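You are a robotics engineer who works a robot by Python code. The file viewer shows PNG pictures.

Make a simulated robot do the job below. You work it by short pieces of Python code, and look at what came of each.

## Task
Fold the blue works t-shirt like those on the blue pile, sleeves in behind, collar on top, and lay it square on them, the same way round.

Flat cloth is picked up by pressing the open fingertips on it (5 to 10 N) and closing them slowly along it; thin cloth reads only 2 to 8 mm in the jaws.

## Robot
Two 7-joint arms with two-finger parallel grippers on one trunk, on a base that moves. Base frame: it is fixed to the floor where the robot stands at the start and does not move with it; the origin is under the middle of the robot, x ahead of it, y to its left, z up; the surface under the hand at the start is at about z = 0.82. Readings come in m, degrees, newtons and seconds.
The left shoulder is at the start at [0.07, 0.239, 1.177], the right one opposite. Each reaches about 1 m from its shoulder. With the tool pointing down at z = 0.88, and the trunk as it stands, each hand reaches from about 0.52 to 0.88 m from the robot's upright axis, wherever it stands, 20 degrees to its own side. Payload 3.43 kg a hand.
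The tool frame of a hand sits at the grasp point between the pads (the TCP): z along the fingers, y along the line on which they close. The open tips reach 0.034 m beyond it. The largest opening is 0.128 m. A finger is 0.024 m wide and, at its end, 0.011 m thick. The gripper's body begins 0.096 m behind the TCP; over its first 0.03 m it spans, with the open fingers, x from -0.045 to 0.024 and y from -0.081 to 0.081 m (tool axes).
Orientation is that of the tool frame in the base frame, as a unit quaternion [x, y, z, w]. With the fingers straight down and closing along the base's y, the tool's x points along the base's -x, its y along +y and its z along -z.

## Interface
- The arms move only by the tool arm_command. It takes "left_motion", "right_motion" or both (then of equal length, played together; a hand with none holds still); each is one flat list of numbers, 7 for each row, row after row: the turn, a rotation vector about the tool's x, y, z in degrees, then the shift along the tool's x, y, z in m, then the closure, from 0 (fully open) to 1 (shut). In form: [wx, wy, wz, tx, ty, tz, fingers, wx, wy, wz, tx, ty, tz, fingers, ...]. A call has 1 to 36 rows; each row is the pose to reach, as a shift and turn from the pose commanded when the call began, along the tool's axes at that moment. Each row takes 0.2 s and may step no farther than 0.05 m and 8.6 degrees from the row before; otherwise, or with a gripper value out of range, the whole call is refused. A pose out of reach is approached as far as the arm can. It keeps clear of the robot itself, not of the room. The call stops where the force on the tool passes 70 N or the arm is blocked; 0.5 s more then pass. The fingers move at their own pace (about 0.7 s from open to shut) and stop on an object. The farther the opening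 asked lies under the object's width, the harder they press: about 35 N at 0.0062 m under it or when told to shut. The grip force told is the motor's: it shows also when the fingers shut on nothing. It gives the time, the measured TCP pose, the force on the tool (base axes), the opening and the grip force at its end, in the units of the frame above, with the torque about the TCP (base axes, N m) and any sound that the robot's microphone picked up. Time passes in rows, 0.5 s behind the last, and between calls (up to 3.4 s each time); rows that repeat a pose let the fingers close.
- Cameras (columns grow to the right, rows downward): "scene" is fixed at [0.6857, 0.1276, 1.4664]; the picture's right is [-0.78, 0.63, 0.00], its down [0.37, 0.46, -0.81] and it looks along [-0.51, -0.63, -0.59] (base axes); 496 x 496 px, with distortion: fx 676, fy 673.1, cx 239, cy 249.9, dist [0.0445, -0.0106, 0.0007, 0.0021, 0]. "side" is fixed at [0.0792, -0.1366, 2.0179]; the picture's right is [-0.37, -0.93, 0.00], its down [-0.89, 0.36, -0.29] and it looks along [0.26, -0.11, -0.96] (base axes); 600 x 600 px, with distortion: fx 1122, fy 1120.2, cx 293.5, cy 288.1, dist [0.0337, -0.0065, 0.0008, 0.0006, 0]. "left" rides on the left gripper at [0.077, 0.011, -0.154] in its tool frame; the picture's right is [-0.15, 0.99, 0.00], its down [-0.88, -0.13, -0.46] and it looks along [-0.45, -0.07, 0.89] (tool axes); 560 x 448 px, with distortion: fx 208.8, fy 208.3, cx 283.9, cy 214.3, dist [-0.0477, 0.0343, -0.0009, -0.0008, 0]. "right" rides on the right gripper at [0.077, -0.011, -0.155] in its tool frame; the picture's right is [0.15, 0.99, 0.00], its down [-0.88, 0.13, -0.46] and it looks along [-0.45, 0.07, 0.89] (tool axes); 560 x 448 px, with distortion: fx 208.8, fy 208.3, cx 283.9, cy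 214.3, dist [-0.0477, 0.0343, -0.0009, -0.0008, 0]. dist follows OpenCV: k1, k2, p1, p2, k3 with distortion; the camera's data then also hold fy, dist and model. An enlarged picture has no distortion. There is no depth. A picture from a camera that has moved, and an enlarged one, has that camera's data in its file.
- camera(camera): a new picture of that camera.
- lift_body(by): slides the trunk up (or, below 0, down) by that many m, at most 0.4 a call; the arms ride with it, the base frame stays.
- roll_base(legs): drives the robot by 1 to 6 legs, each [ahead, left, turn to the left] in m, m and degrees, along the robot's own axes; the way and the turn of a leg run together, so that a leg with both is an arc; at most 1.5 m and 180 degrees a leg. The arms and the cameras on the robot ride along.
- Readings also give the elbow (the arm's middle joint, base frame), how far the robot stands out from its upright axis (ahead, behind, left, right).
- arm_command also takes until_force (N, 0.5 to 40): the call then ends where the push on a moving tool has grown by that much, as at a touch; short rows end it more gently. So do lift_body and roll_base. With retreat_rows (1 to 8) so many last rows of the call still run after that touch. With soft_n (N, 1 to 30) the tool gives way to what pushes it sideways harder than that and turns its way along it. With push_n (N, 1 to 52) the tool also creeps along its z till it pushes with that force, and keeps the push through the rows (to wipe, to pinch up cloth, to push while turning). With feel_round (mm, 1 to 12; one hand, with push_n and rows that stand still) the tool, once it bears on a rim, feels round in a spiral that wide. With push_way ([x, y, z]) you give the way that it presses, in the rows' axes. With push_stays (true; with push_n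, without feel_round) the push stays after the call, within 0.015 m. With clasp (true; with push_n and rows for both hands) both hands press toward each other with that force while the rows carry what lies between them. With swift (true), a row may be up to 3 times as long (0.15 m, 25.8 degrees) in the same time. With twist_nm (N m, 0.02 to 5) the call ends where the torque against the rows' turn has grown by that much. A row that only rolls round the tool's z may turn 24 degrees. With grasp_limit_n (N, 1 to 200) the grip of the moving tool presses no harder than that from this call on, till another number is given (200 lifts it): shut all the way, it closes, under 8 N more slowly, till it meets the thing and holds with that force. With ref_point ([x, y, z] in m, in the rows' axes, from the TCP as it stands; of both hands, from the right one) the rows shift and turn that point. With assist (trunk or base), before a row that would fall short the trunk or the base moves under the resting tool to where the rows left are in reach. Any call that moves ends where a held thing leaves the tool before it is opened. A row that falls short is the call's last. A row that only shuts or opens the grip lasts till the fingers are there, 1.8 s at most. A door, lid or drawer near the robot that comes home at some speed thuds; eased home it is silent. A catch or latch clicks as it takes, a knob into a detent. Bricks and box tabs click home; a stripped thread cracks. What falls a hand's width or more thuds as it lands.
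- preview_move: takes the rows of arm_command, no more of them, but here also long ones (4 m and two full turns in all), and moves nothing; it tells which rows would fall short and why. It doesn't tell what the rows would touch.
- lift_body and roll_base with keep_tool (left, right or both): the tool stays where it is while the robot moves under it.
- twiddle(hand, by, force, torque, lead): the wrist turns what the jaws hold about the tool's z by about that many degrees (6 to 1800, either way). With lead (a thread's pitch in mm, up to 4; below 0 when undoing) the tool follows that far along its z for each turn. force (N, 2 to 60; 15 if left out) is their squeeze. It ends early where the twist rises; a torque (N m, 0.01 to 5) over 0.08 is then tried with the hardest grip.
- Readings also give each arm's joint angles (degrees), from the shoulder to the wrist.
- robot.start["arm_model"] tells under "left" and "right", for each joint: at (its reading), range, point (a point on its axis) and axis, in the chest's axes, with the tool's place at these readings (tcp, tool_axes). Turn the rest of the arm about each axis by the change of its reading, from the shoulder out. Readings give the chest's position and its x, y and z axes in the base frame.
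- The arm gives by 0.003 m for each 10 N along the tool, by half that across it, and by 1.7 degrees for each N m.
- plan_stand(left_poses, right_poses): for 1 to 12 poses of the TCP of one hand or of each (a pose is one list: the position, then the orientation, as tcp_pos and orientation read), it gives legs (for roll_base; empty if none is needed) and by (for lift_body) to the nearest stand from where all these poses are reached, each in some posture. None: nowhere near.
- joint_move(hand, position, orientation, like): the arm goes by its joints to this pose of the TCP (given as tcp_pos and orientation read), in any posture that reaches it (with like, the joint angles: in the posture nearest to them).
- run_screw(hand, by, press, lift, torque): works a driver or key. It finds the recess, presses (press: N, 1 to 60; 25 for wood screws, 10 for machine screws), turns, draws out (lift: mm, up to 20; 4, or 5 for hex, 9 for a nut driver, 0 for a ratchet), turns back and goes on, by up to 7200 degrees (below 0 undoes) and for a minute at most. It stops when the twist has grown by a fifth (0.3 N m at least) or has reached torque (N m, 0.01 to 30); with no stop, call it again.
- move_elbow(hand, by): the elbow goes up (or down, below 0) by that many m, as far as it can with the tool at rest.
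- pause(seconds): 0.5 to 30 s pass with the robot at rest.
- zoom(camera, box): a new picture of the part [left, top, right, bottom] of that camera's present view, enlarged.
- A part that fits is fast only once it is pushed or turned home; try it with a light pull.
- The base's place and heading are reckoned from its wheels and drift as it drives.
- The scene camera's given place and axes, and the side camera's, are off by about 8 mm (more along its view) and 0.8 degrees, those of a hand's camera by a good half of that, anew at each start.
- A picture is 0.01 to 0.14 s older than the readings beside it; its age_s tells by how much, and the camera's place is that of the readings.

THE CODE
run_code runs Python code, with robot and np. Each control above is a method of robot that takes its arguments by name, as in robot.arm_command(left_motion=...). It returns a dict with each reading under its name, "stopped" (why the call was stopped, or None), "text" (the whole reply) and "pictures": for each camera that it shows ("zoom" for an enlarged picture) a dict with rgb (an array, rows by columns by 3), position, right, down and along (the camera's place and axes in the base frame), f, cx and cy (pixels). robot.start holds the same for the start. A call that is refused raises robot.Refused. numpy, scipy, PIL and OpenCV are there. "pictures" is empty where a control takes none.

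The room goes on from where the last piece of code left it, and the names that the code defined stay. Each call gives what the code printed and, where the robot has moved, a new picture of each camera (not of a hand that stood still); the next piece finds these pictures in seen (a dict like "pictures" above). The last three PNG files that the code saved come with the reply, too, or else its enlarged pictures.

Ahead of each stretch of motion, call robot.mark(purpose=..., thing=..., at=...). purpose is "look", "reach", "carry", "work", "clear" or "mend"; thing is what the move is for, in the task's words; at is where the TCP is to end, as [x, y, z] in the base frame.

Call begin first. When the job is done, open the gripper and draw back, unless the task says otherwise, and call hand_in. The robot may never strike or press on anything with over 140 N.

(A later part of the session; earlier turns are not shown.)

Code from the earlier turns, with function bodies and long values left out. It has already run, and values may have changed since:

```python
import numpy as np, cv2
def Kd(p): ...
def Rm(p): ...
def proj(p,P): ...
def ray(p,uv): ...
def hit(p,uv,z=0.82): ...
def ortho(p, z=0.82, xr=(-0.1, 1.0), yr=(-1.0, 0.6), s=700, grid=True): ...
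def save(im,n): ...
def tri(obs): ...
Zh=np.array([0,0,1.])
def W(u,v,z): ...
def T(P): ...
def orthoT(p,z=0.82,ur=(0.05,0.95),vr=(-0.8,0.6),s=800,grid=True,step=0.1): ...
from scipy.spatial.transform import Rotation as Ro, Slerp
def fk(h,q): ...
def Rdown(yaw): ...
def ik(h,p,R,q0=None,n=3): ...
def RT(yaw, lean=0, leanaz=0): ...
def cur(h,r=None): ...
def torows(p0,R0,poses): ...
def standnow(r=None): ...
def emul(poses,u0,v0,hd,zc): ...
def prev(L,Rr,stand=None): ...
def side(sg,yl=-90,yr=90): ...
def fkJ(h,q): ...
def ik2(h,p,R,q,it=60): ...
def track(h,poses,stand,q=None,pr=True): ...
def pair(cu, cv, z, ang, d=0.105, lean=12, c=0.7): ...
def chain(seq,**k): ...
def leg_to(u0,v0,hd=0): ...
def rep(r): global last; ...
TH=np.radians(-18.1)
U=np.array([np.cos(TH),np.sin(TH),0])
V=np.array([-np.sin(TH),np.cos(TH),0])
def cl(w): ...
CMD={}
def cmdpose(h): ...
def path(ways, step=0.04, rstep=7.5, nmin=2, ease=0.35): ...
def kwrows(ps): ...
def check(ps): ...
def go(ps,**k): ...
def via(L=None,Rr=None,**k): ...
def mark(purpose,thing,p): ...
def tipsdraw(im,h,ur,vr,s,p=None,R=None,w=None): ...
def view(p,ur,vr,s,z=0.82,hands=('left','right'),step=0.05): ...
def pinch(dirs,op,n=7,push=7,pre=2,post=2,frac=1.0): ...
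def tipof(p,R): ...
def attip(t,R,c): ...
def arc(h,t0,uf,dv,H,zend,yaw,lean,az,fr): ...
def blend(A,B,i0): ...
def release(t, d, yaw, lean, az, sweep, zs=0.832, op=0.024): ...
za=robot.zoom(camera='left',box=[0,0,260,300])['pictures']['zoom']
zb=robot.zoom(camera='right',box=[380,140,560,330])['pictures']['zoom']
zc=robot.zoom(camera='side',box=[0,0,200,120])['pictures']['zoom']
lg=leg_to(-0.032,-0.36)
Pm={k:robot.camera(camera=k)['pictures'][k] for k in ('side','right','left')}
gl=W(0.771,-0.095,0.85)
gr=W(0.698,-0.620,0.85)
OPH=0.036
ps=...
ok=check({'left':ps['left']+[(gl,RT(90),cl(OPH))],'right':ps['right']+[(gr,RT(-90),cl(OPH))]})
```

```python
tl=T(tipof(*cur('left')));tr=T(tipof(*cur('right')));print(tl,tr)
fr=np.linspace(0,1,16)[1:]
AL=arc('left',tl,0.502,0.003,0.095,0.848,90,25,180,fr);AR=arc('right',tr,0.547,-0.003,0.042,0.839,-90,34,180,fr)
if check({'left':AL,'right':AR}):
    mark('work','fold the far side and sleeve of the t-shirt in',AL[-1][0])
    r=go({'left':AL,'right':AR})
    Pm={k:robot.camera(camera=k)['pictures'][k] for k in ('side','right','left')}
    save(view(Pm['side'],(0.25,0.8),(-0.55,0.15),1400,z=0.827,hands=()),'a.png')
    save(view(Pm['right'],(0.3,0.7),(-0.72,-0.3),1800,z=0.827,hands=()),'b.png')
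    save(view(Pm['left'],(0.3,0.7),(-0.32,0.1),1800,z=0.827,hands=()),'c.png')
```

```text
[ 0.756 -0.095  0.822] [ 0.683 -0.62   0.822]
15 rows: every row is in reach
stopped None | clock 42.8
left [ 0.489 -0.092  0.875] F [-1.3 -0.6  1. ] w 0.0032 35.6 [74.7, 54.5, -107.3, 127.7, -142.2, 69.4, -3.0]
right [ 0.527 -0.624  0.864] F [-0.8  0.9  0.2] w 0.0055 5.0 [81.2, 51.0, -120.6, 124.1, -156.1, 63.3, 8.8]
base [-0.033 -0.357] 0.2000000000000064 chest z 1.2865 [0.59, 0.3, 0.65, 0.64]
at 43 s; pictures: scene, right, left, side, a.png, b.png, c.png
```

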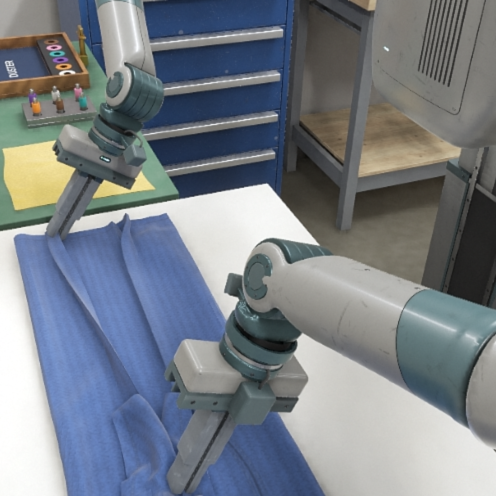

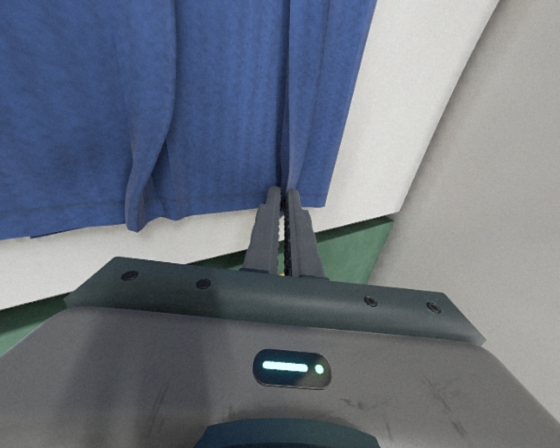

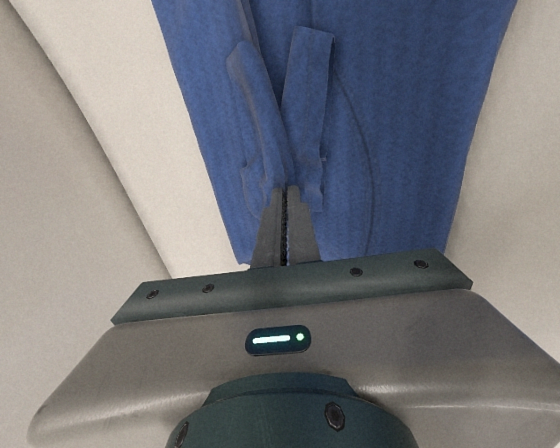

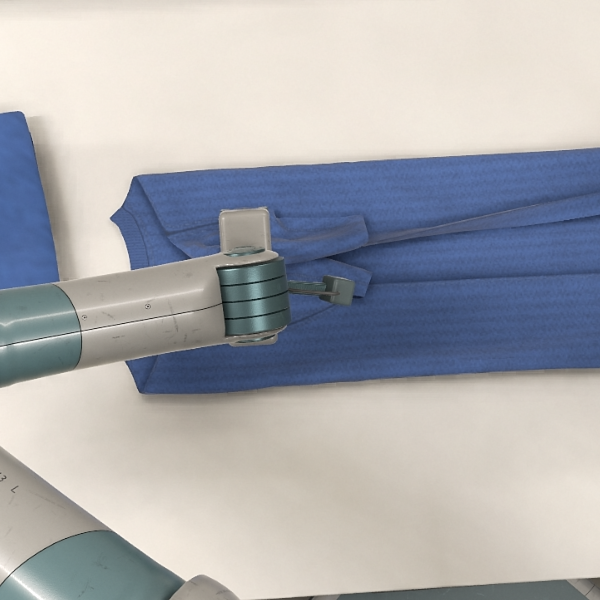

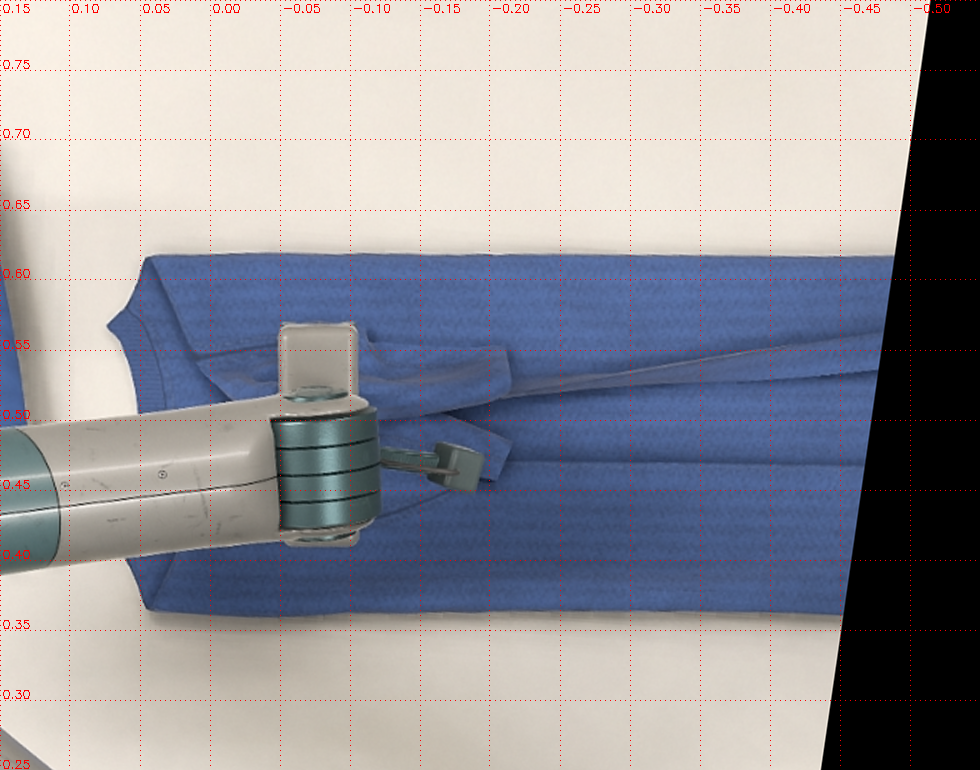

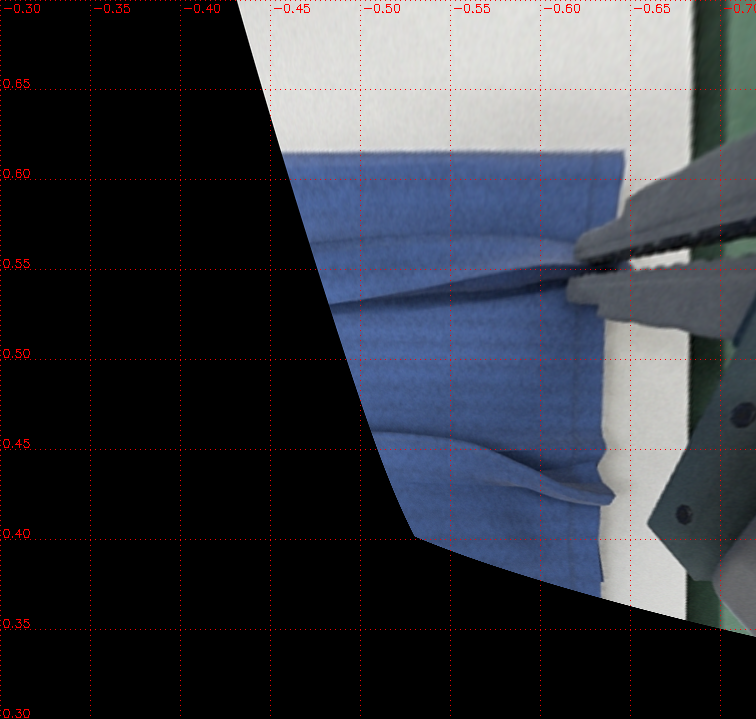

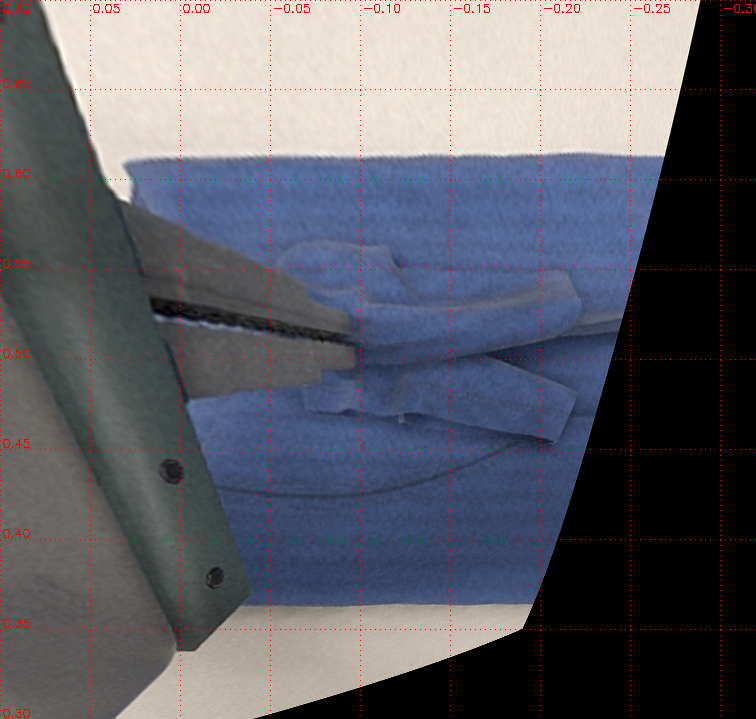

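```python
def release2(t,d,yaw,lean,az,sweep,op=0.022):
    o=[]
    for du,dz,ln,w in [(0.0,0,lean,0.012),(0.006,0.004,lean,op),(0.006+sweep*0.35,0.005,lean*0.79,op),(0.006+sweep*0.7,0.005,lean*0.58,op),(0.006+sweep,0.009,lean*0.37,op),(0.01+sweep,0.035,lean*0.16,op),(0.012+sweep,0.075,0,op)]:
        o.append(attip(W(t[0]+d*du,t[1],t[2]+dz),RT(yaw,ln,az),cl(w)))
    return o
L2=release2(T(tipof(*AL[-1][:2])),-1,90,25,180,0.035);R2=release2(T(tipof(*AR[-1][:2])),-1,-90,34,180,0.035)
if check({'left':L2,'right':R2}):
    mark('clear','far side of the t-shirt',L2[-1][0])
    r=go({'left':L2,'right':R2})
    Pm={k:robot.camera(camera=k)['pictures'][k] for k in ('side','right','left')}
    save(view(Pm['right'],(0.3,0.7),(-0.72,-0.3),1800,z=0.827,hands=()),'b.png')
    save(view(Pm['left'],(0.3,0.7),(-0.32,0.1),1800,z=0.827,hands=()),'c.png')
```

```text
7 rows: every row is in reach
stopped None | clock 45.0
left [ 0.456 -0.093  0.954] F [-0.4  0.2 -0.4] w 0.0222 0.0 [87.8, 53.2, -103.7, 123.0, -99.8, 77.7, -19.0]
right [ 0.498 -0.624  0.944] F [-0.2  0.3 -0.8] w 0.0225 0.1 [100.1, 47.3, -121.7, 114.9, -94.1, 64.9, -23.6]
base [-0.033 -0.357] 0.2000000000000064 chest z 1.2875 [0.6, 0.3, 0.64, 0.62]
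at 45 s; pictures: scene, right, left, side, b.png, c.png
```

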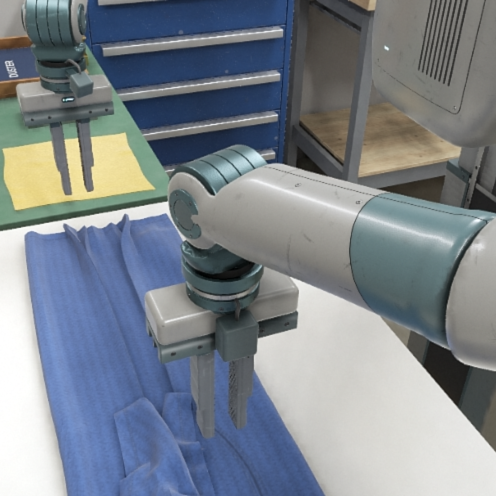

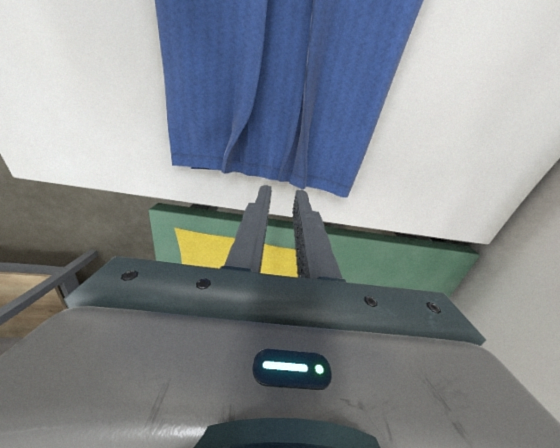

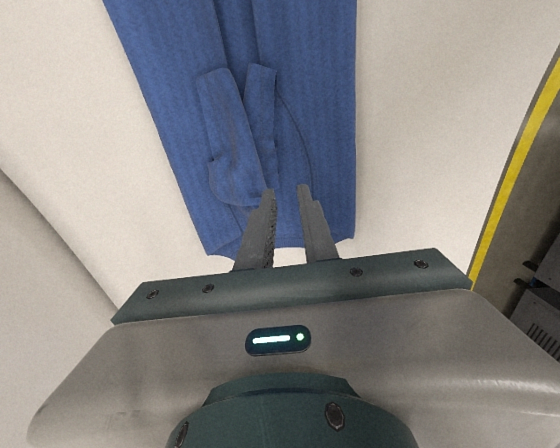

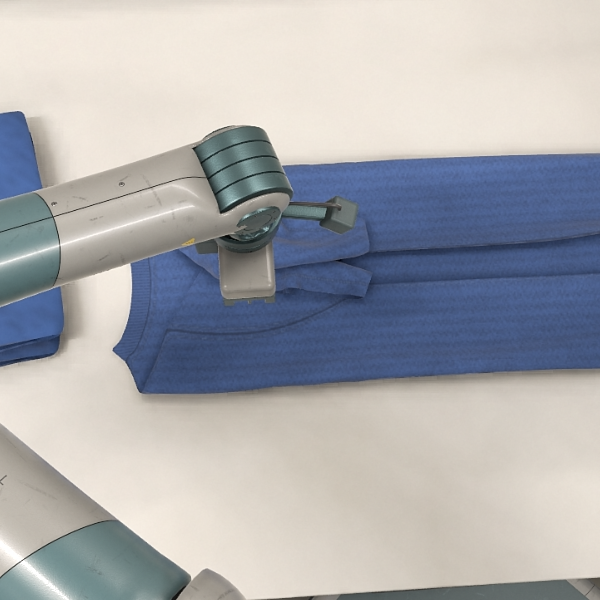

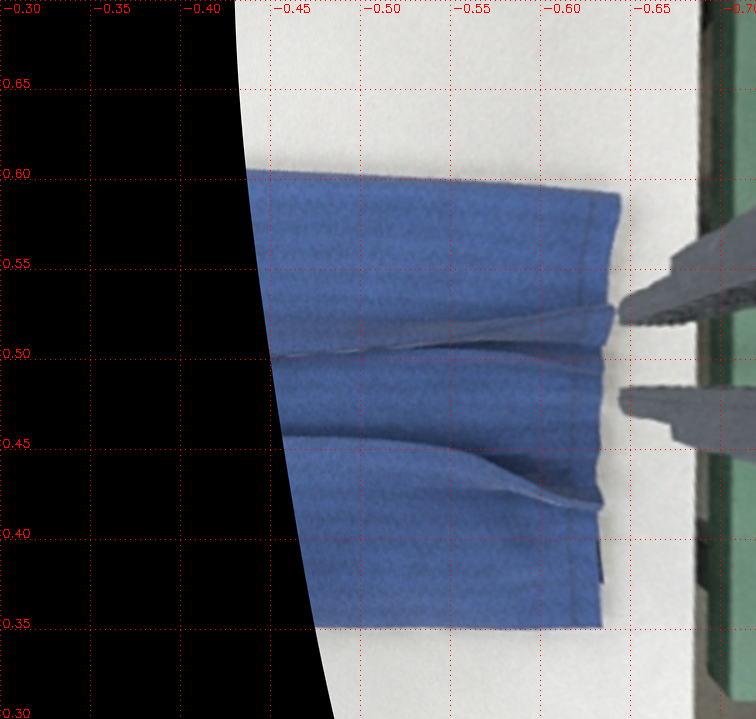

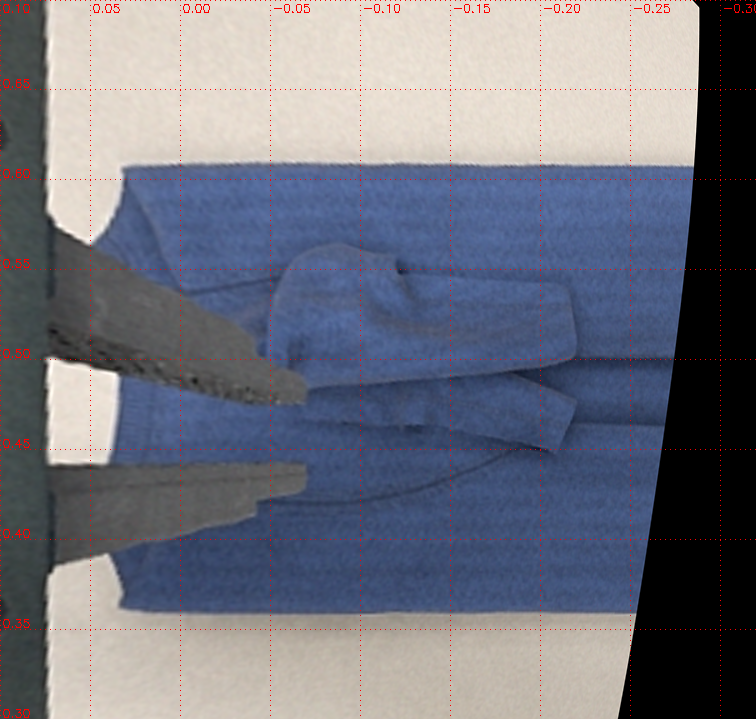

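```python
def RH(h,ang,lean_out,lean_f=0,faz=90):
    # hands side by side, cameras facing each other; lean_out apart, then lean_f toward azimuth faz
    R=RT(ang,lean_out,ang) if h=='left' else RT(ang-180,lean_out,ang+180)
    a=TH+np.radians(faz);d=np.array([np.cos(a),np.sin(a),0])
    return Ro.from_rotvec(np.cross(Zh,d)*np.radians(lean_f)).as_matrix()@R
def pair2(cu,cv,z,ang,d,lo=6,lf=0,faz=90,c=1.0):
    a=np.radians(ang);e=np.array([np.cos(a),np.sin(a)])
    return [attip(W(cu+s*d*e[0],cv+s*d*e[1],z),RH(h,ang,lo,lf,faz),c) for s,h in ((1,'left'),(-1,'right'))]
def ch(seq): return [p[0] for p in seq],[p[1] for p in seq]
c=cl(0.036)
seq=[pair2(0.475,-0.5,0.92,135,0.15,c=c),pair2(0.472,-0.603,0.87,180,0.097,c=c),pair2(0.472,-0.603,0.826,180,0.097,c=c),pair2(0.48,-0.43,1.02,180,0.108,lf=12)]
print(prev(*ch(seq))['text'])
for v0 in (-0.1,-0.06,-0.02,0.02):
    st=(-0.033,v0,0,1.287);sh=v0+0.357
    s0=[pair2(0.475,-0.5+sh,0.92,135,0.15,c=c),pair2(0.472,-0.603+sh,0.87,180,0.097,c=c),pair2(0.48,-0.43+sh,1.02,180,0.108,lf=12)]
    for lf in (25,40):
        s=s0+[pair2(0.484,-0.016,0.845,180,0.108,lf=lf),pair2(0.484,-0.005,0.832,180,0.1,c=0.5)]
        print(v0,lf,prev(*ch(s),stand=st)['text'][:260])
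for v0 in (0.18,0.24,0.3):
    st=(-0.033,v0,0,1.287)
    s=[pair2(0.484,v0-0.1,0.95,135,0.15),pair2(0.484,v0,1.2,180,0.1)]+[pair2(0.5,v0,1.22,a,0.1) for a in (150,120,90,60,30,10)]+[pair2(0.57,0.1,1.2,10,0.1),pair2(0.54,0.28,1.04,10,0.1),pair2(0.515,0.42,0.87,10,0.1),pair2(0.51,0.44,0.87,10,0.1,c=0.5)]
    print('lay',v0,prev(*ch(s),stand=st)['text'][:560])
```

```text
every row is in reach
-0.1 25 every row is in reach
-0.1 40 right hand would fall short: row 4, 5 (row 4: joint 2 at its end (1 is at the shoulder); short by 0.05 m and 6.0 degrees; another posture of the arm reaches the last pose; with assist the robot looks for a place from which the rows are in reach)
-0.06 25 every row is in reach
-0.06 40 right hand would fall short: row 4 (row 4: joint 2 at its end (1 is at the shoulder); short by 0.021 m and 3.0 degrees; another posture of the arm reaches the last pose; with assist the robot looks for a place from which the rows are in reach)
-0.02 25 every row is in reach
-0.02 40 every row is in reach
0.02 25 every row is in reach
0.02 40 every row is in reach
lay 0.18 every row is in reach
lay 0.24 left hand would fall short: row 9 (row 9: joint 2 at its end (1 is at the shoulder); short by 0.008 m and 0.0 degrees; another posture of the arm reaches the last pose; with assist the robot looks for a place from which the rows are in reach)
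lay 0.3 left hand would fall short: row 9, 10 (row 9: joint 2 at its end (1 is at the shoulder); short by 0.049 m and 0.0 degrees; another posture of the arm reaches the last pose; with assist the robot looks for a place from which the rows are in reach)
at 45 s; pictures: scene, side
```

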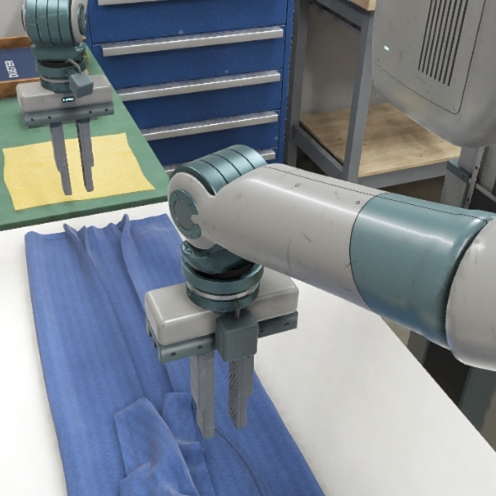

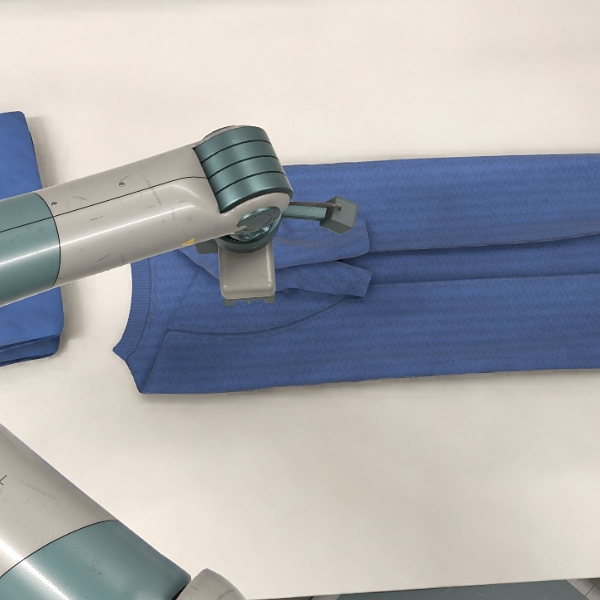

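```python
hl=attip(W(0.376,-0.600,0.858),RH('left',180,6),c);hr=attip(W(0.566,-0.604,0.858),RH('right',180,6),c)
ml=attip(W(0.385,-0.42,0.915),RT(145,4,180),c);mr=attip(W(0.565,-0.615,0.91),RT(-35,4,0),c)
ps=via([ml,hl],[mr,hr],step=0.045,rstep=8)
if check(ps):
    mark('reach','hem corners of the t-shirt',hl[0])
    r=go(ps)
    Pm={k:robot.camera(camera=k)['pictures'][k] for k in ('side','right','left')}
    save(view(Pm['right'],(0.3,0.7),(-0.72,-0.4),1800,z=0.827),'b.png')
    save(view(Pm['left'],(0.3,0.7),(-0.72,-0.4),1800,z=0.827),'c.png')
```

```text
15 rows: every row is in reach
stopped None | clock 49.4
left [ 0.373 -0.601  0.889] F [-0.3  0.3  0.2] w 0.0362 0.0 [70.3, -16.2, -97.1, 89.1, -114.7, 90.0, 107.0]
right [ 0.57  -0.605  0.891] F [-0.1 -0.1  0.4] w 0.0345 0.1 [91.6, 37.1, -117.6, 92.7, -84.7, 66.8, -127.1]
base [-0.033 -0.357] 0.2000000000000064 chest z 1.2858 [0.69, 0.3, 0.31, 0.56]
at 49 s; pictures: scene, right, left, side, b.png, c.png
```

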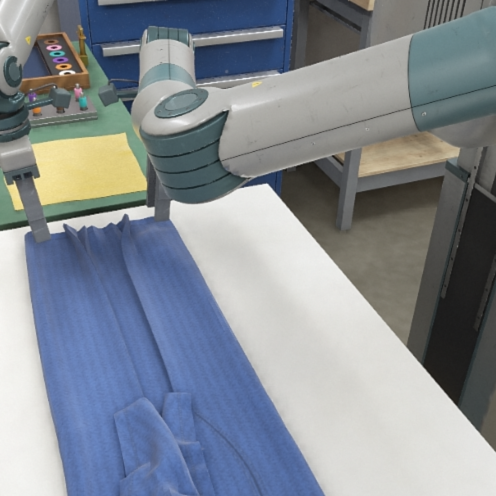

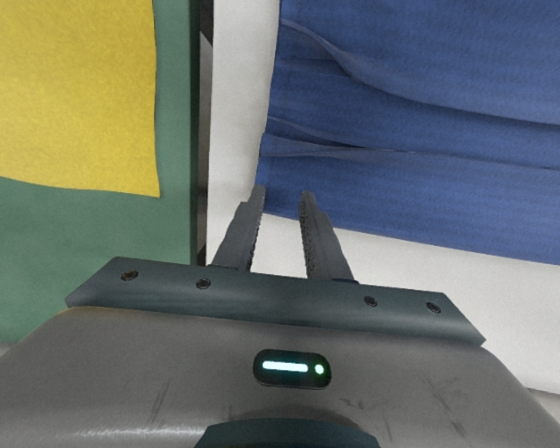

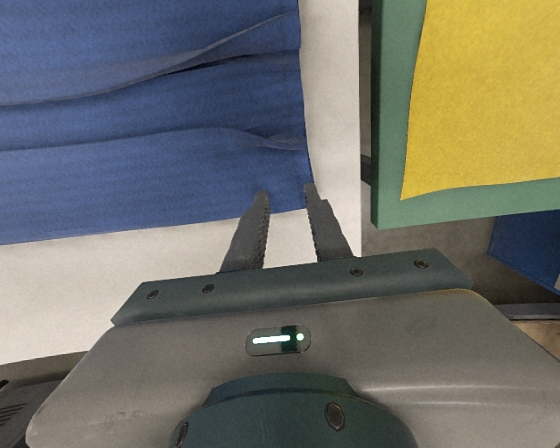

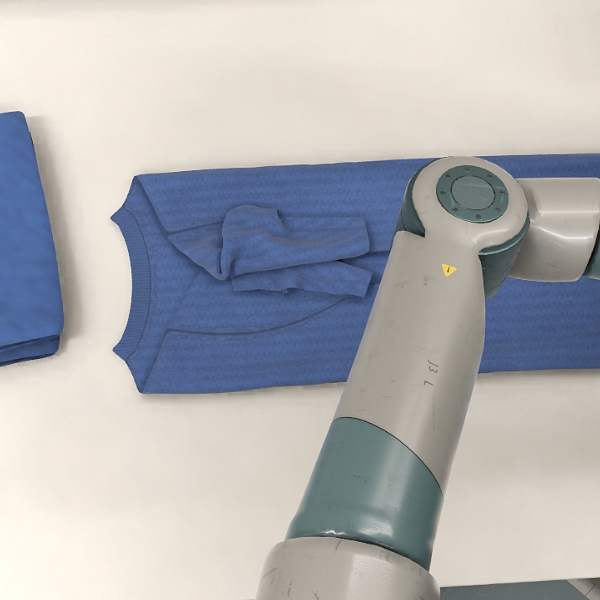

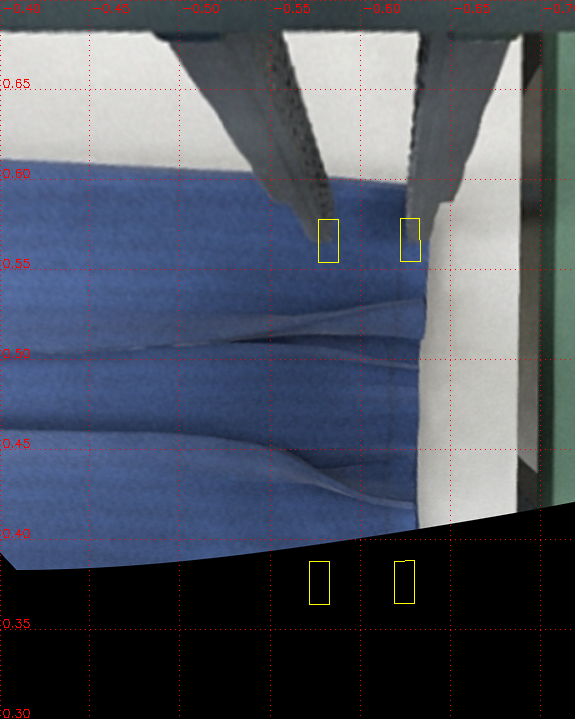

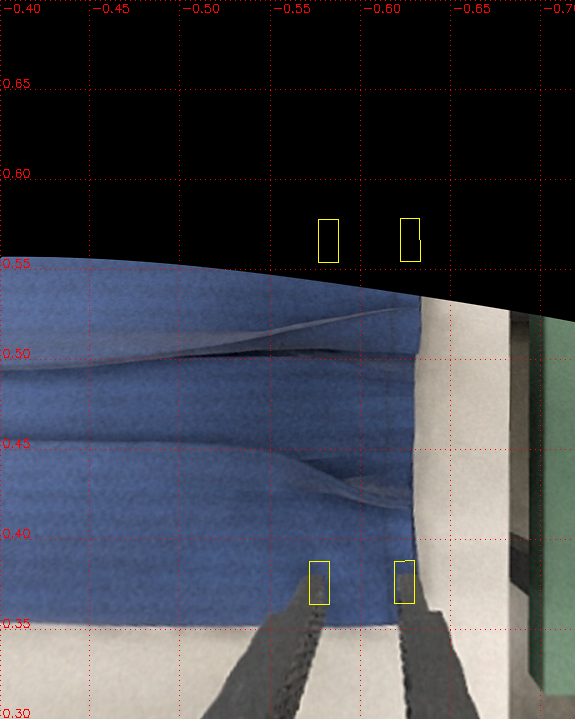

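```python
def both(pl,pr,**k): return via([pl],[pr],**k)
a=lambda z:(attip(W(0.376,-0.600,z),RH('left',180,6),c),attip(W(0.568,-0.604,z),RH('right',180,6),c))
r=go(both(*a(0.838),step=0.012))
r=go(both(*a(0.818),step=0.004,ease=0),until_force=3.5)
print(T(tipof(*cur('left'))),T(tipof(*cur('right'))))
mark('work','pinch the hem corners of the t-shirt',cur('left')[0]+V*0.017)
r=pinch({'left':V,'right':V},0.036,n=6,post=3,push=8)
save(robot.zoom(camera='left',box=[200,100,380,244])['pictures']['zoom']['rgb'],'a.png')
save(robot.zoom(camera='right',box=[200,100,380,244])['pictures']['zoom']['rgb'],'b.png')
```

```text
stopped None | clock 51.1
left [ 0.372 -0.6    0.869] F [-0.1  0.3  0.9] w 0.0362 0.2 [68.8, -16.1, -98.7, 87.9, -116.1, 88.5, 106.5]
right [ 0.573 -0.604  0.872] F [ 0.2 -0.2  0.2] w 0.0345 0.1 [89.6, 36.3, -117.7, 90.9, -85.5, 65.6, -127.6]
base [-0.033 -0.357] 0.2000000000000064 chest z 1.2858 [0.69, 0.3, 0.31, 0.56]
stopped stopped in row 5 (right hand): the force on the tool changed by as much as was asked; the commanded pose now lies on the row's line, as far along as the tool got | clock 52.6
left [ 0.373 -0.6    0.859] F [-0.4  0.2  1.6] w 0.0362 0.0 [68.0, -16.1, -99.4, 87.0, -116.8, 87.7, 106.1]
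right [ 0.573 -0.604  0.863] F [-0.2  0.   1.6] w 0.0343 0.0 [88.6, 36.1, -117.7, 90.2, -86.1, 65.0, -127.8]
base [-0.033 -0.357] 0.2000000000000064 chest z 1.2857 [0.69, 0.3, 0.31, 0.56]
[ 0.376 -0.6    0.825] [ 0.569 -0.604  0.829]
stopped None | clock 55.1
left [ 0.373 -0.585  0.858] F [-0.7 -1.8  6.7] w 0.0022 35.1 [68.0, -13.9, -99.4, 89.7, -117.0, 87.5, 106.4]
right [ 0.572 -0.588  0.859] F [-0.1 -2.5  8.4] w 0.0063 5.8 [88.0, 34.5, -117.4, 90.0, -86.7, 64.8, -126.1]
base [-0.033 -0.357] 0.2000000000000064 chest z 1.2858 [0.69, 0.3, 0.31, 0.55]
at 55 s; pictures: scene, right, left, side, a.png, b.png
```

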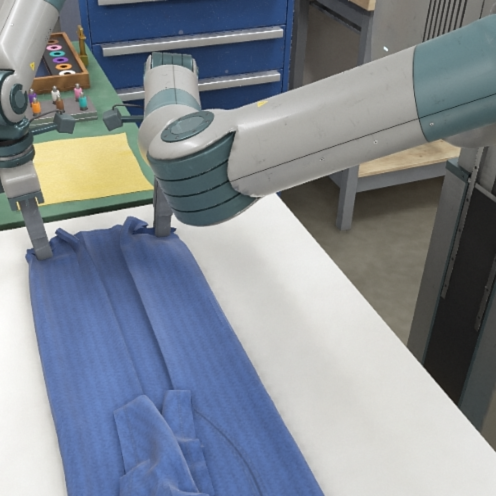

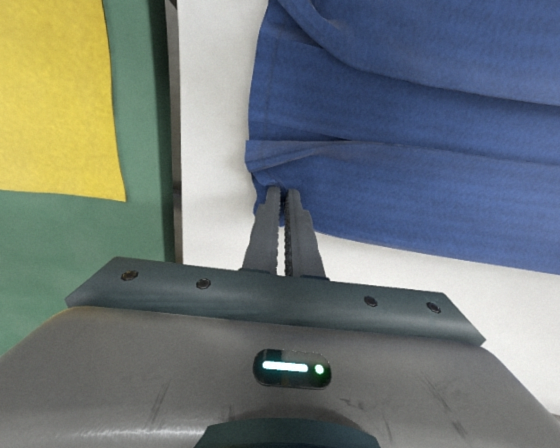

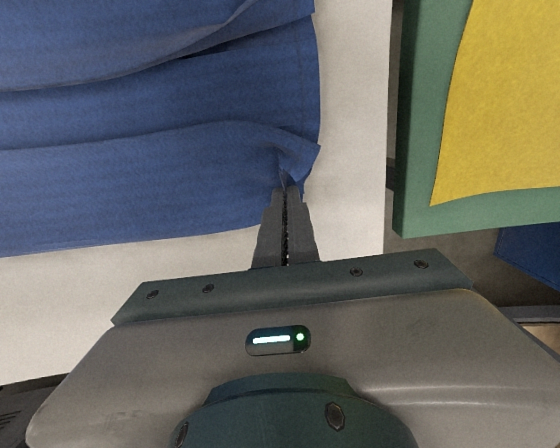

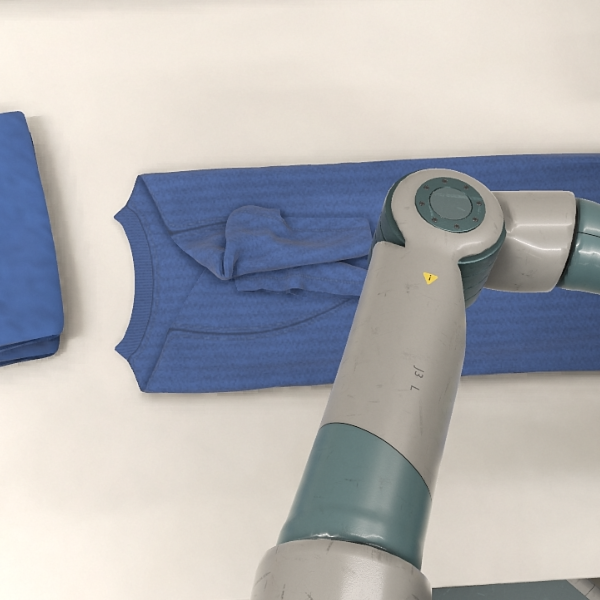

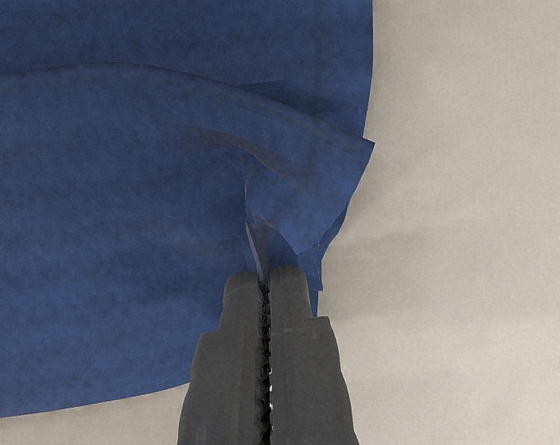

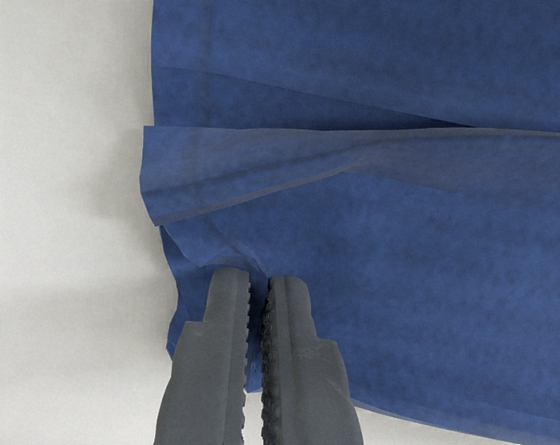

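```python
def hp(ul,ur,v,z,lf,c=1.0,lo=6,dv=0): return attip(W(ul,v,z),RH('left',180,lo,lf),c),attip(W(ur,v+dv,z),RH('right',180,lo,lf),c)
seq=[hp(0.375,0.573,-0.572,0.865,2,dv=-0.003),hp(0.375,0.581,-0.525,0.94,7,dv=-0.002),hp(0.376,0.585,-0.46,1.015,12)]
ps=via(*ch(seq),step=0.025)
if check(ps):
    mark('work','fold the hem of the t-shirt up to the collar',W(0.38,-0.02,0.875))
    r=go(ps)
```

```text
11 rows: every row is in reach
stopped None | clock 58.4
left [ 0.373 -0.452  1.045] F [ 0.3 -0.4 -1.1] w 0.0022 35.1 [79.4, 7.6, -81.6, 124.7, -105.8, 93.9, 114.9]
right [ 0.589 -0.452  1.044] F [-0.  -0.2 -0.9] w 0.0025 34.4 [103.0, 16.0, -112.2, 86.1, -75.0, 86.2, -113.6]
base [-0.033 -0.357] 0.2000000000000064 chest z 1.2857 [0.71, 0.3, 0.34, 0.41]
at 58 s; pictures: scene, right, left, side
```

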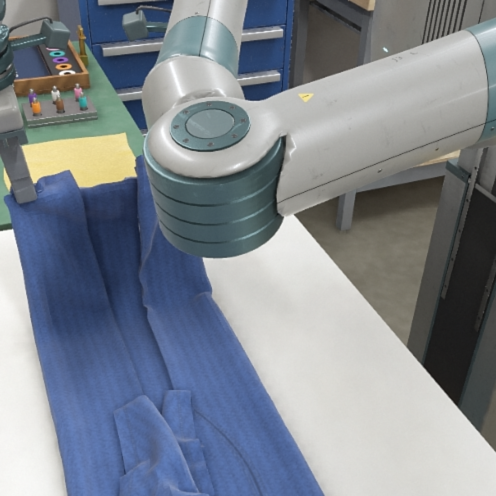

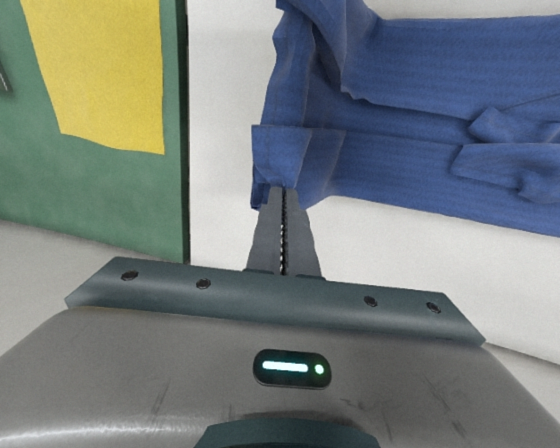

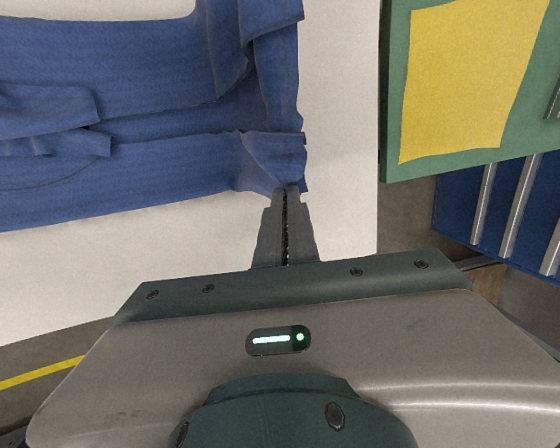

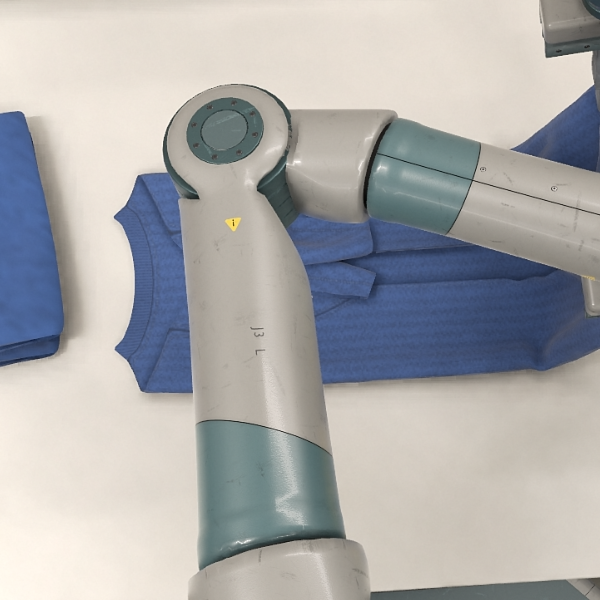

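```python
save(robot.zoom(camera='left',box=[220,90,360,220])['pictures']['zoom']['rgb'],'a.png')
save(robot.zoom(camera='right',box=[210,100,350,230])['pictures']['zoom']['rgb'],'b.png')
save(robot.zoom(camera='scene',box=[0,130,240,370])['pictures']['zoom']['rgb'],'c.png')
```

```text
at 58 s; pictures: a.png, b.png, c.png
```

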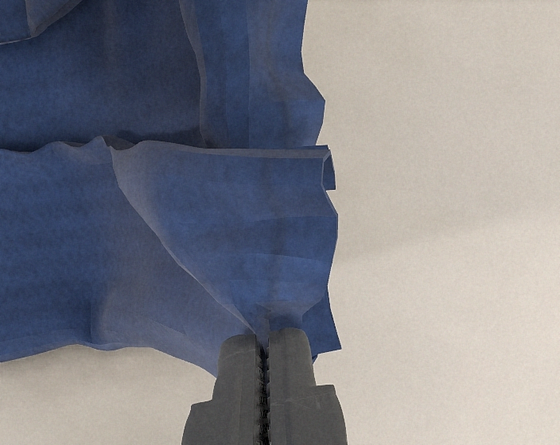

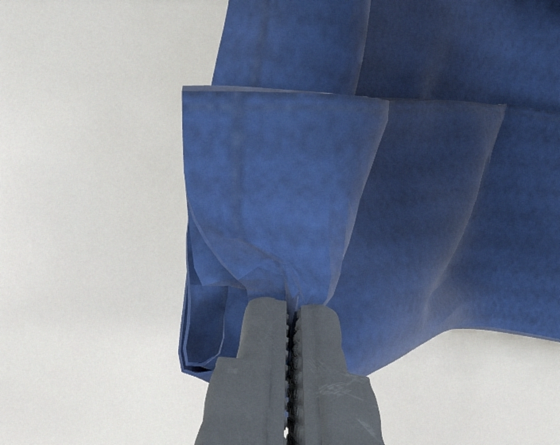

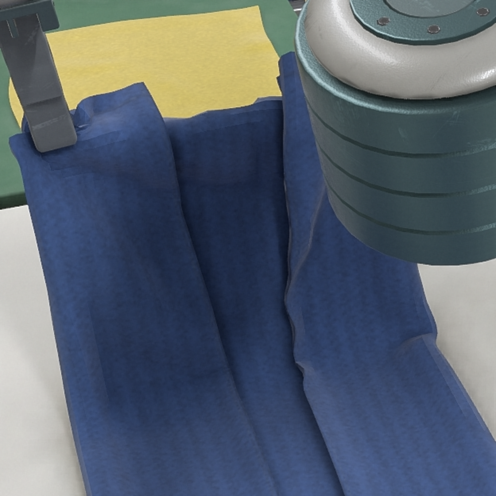

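```python
ps=both(*hp(0.376,0.586,-0.44,1.058,14),step=0.025)
mark('work','fold the hem of the t-shirt up to the collar',W(0.38,0.085,0.89))
r=go(ps)
lg=leg_to(-0.033,0.008);print(lg)
r=rep(robot.roll_base(legs=[lg]));CMD.clear()
print(T(tipof(*cur('left'))),T(tipof(*cur('right'))))
Pm={k:robot.camera(camera=k)['pictures'][k] for k in ('side','right','left')}
save(view(Pm['right'],(0.3,0.75),(-0.35,0.3),1500,z=0.827),'b.png')
save(view(Pm['left'],(0.25,0.7),(-0.35,0.3),1500,z=0.827),'c.png')
```

```text
stopped None | clock 59.5
left [ 0.373 -0.432  1.088] F [-0.  -0.9 -1.8] w 0.0022 34.9 [82.1, 10.7, -76.6, 128.0, -100.6, 94.6, 115.2]
right [ 0.59  -0.431  1.087] F [-0.5 -0.5 -0.6] w 0.0025 34.9 [105.8, 12.7, -110.4, 83.2, -72.3, 91.0, -113.4]
base [-0.033 -0.357] 0.2000000000000064 chest z 1.2857 [0.71, 0.3, 0.37, 0.38]
[0.0007802706093190737, 0.3652756016146289, -0.20000000000000345]
stopped None | clock 62.1
left [ 0.371 -0.061  1.088] F [ 0.4 -0.5 -0.9] w 0.0022 34.7 [82.1, 10.7, -76.6, 128.0, -100.7, 94.6, 115.3]
right [ 0.589 -0.061  1.087] F [-0.1  0.3 -0.6] w 0.0025 35.0 [105.8, 12.7, -110.4, 83.2, -72.3, 91.0, -113.4]
base [-0.037  0.014] -0.09999999999999432 chest z 1.2857 [0.71, 0.3, 0.36, 0.39]
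[ 0.375 -0.069  1.055] [ 0.585 -0.069  1.054]
at 63 s; pictures: scene, right, left, side, b.png, c.png
```

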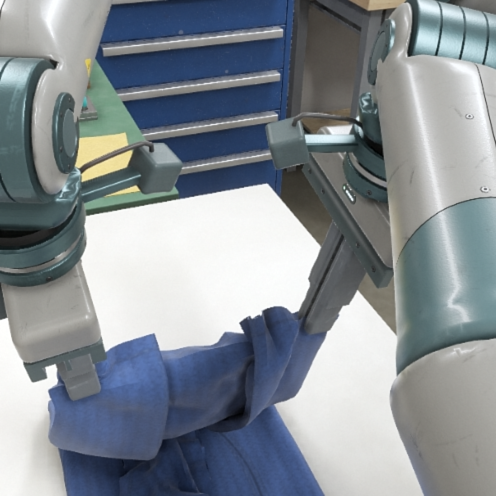

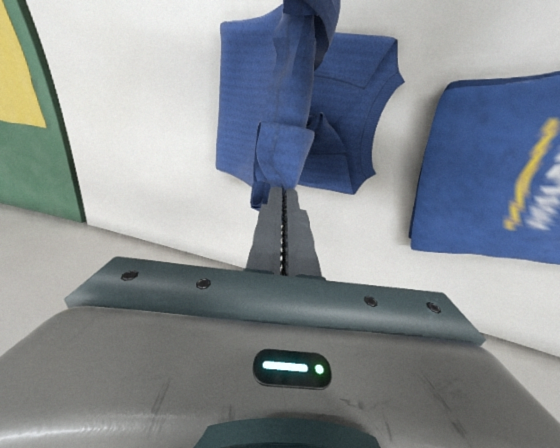

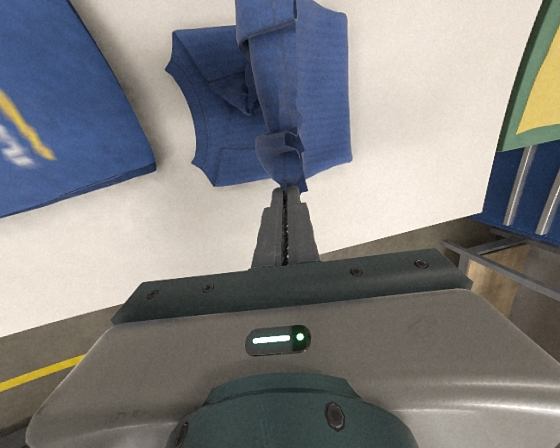

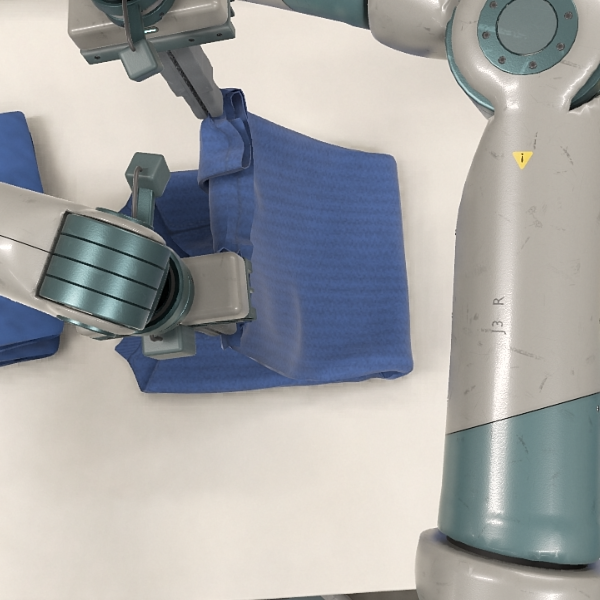

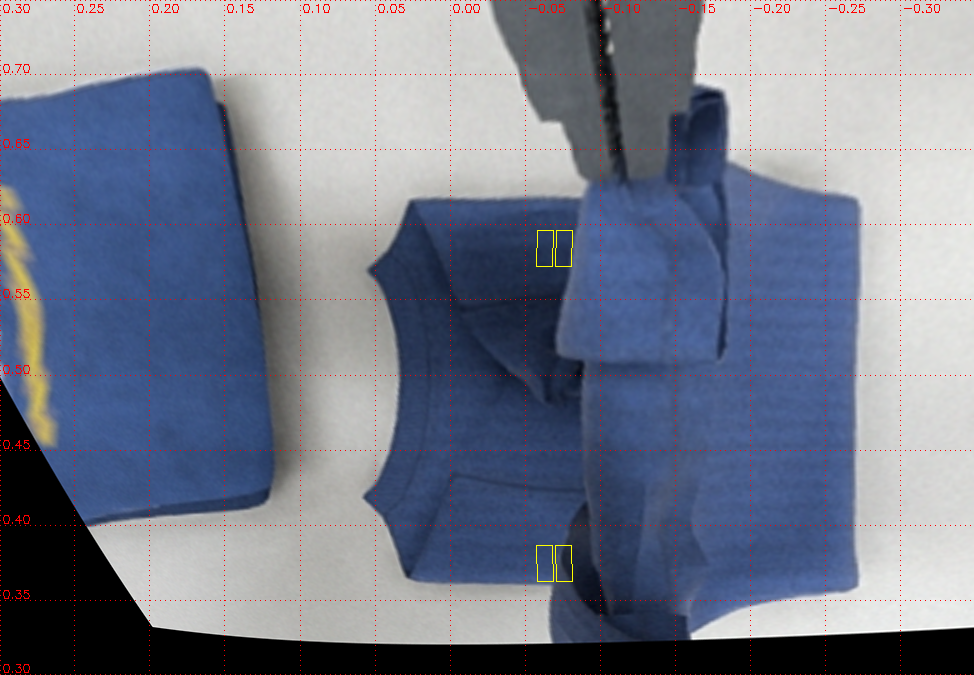

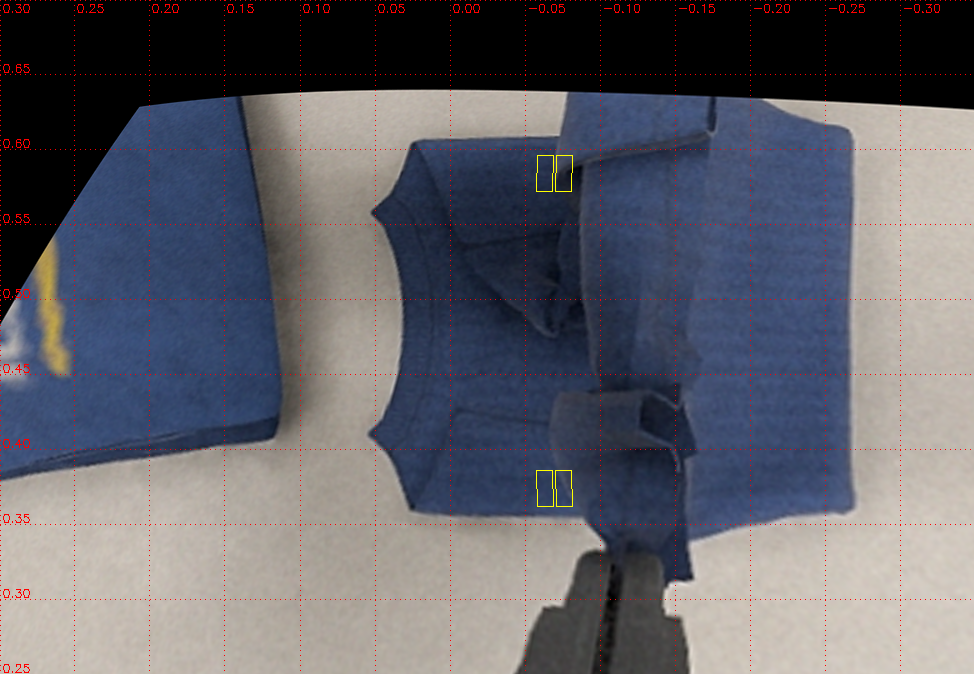

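```python
seq=[hp(0.377,0.589,-0.005,0.965,19),hp(0.378,0.591,0.056,0.856,25)]
ps=via(*ch(seq),step=0.03)
e=ps['left'][-1],ps['right'][-1]
rel=[hp(0.378,0.591,0.056,0.856,25,c=cl(0.014)),hp(0.378,0.591,0.058,0.859,25,c=cl(0.026)),hp(0.378,0.591,0.062,0.868,24,c=cl(0.03)),hp(0.378,0.591,0.068,0.895,20,c=cl(0.034)),hp(0.378,0.591,0.06,0.93,14,c=cl(0.038))]
L2,R2=ch(rel)
if check({'left':ps['left']+L2,'right':ps['right']+R2}):
    mark('work','fold the hem of the t-shirt up to the collar',e[0][0])
    r=go(ps)
    mark('clear','hem of the t-shirt',L2[-1][0])
    r=go({'left':L2,'right':R2})
    Pm={k:robot.camera(camera=k)['pictures'][k] for k in ('side','right','left')}
    save(view(Pm['side'],(0.28,0.72),(-0.35,0.2),1700,z=0.84,hands=()),'a.png')
```

```text
14 rows: every row is in reach
stopped None | clock 65.6
left [0.375 0.071 0.886] F [ 0.5 -1.8 -1.3] w 0.0022 35.0 [56.5, 40.5, -86.5, 133.2, -128.2, 68.7, 93.2]
right [0.595 0.072 0.886] F [ 0.3 -0.6 -0.1] w 0.0025 35.1 [84.5, -14.9, -119.2, 47.6, -81.0, 90.8, -116.6]
base [-0.037  0.015] -0.09999999999999432 chest z 1.2851 [0.71, 0.3, 0.56, 0.31]
stopped None | clock 72.0
left [0.374 0.069 0.963] F [-0.4 -1.4 -0.8] w 0.038 0.0 [68.4, 32.9, -84.4, 137.4, -116.2, 86.3, 102.7]
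right [0.595 0.069 0.963] F [ 0.4 -0.1 -0.7] w 0.0385 0.1 [93.3, -5.3, -113.0, 63.9, -76.5, 85.9, -113.0]
base [-0.037  0.014] -0.09999999999999432 chest z 1.2857 [0.71, 0.3, 0.51, 0.3]
at 72 s; pictures: scene, right, left, side, a.png
```

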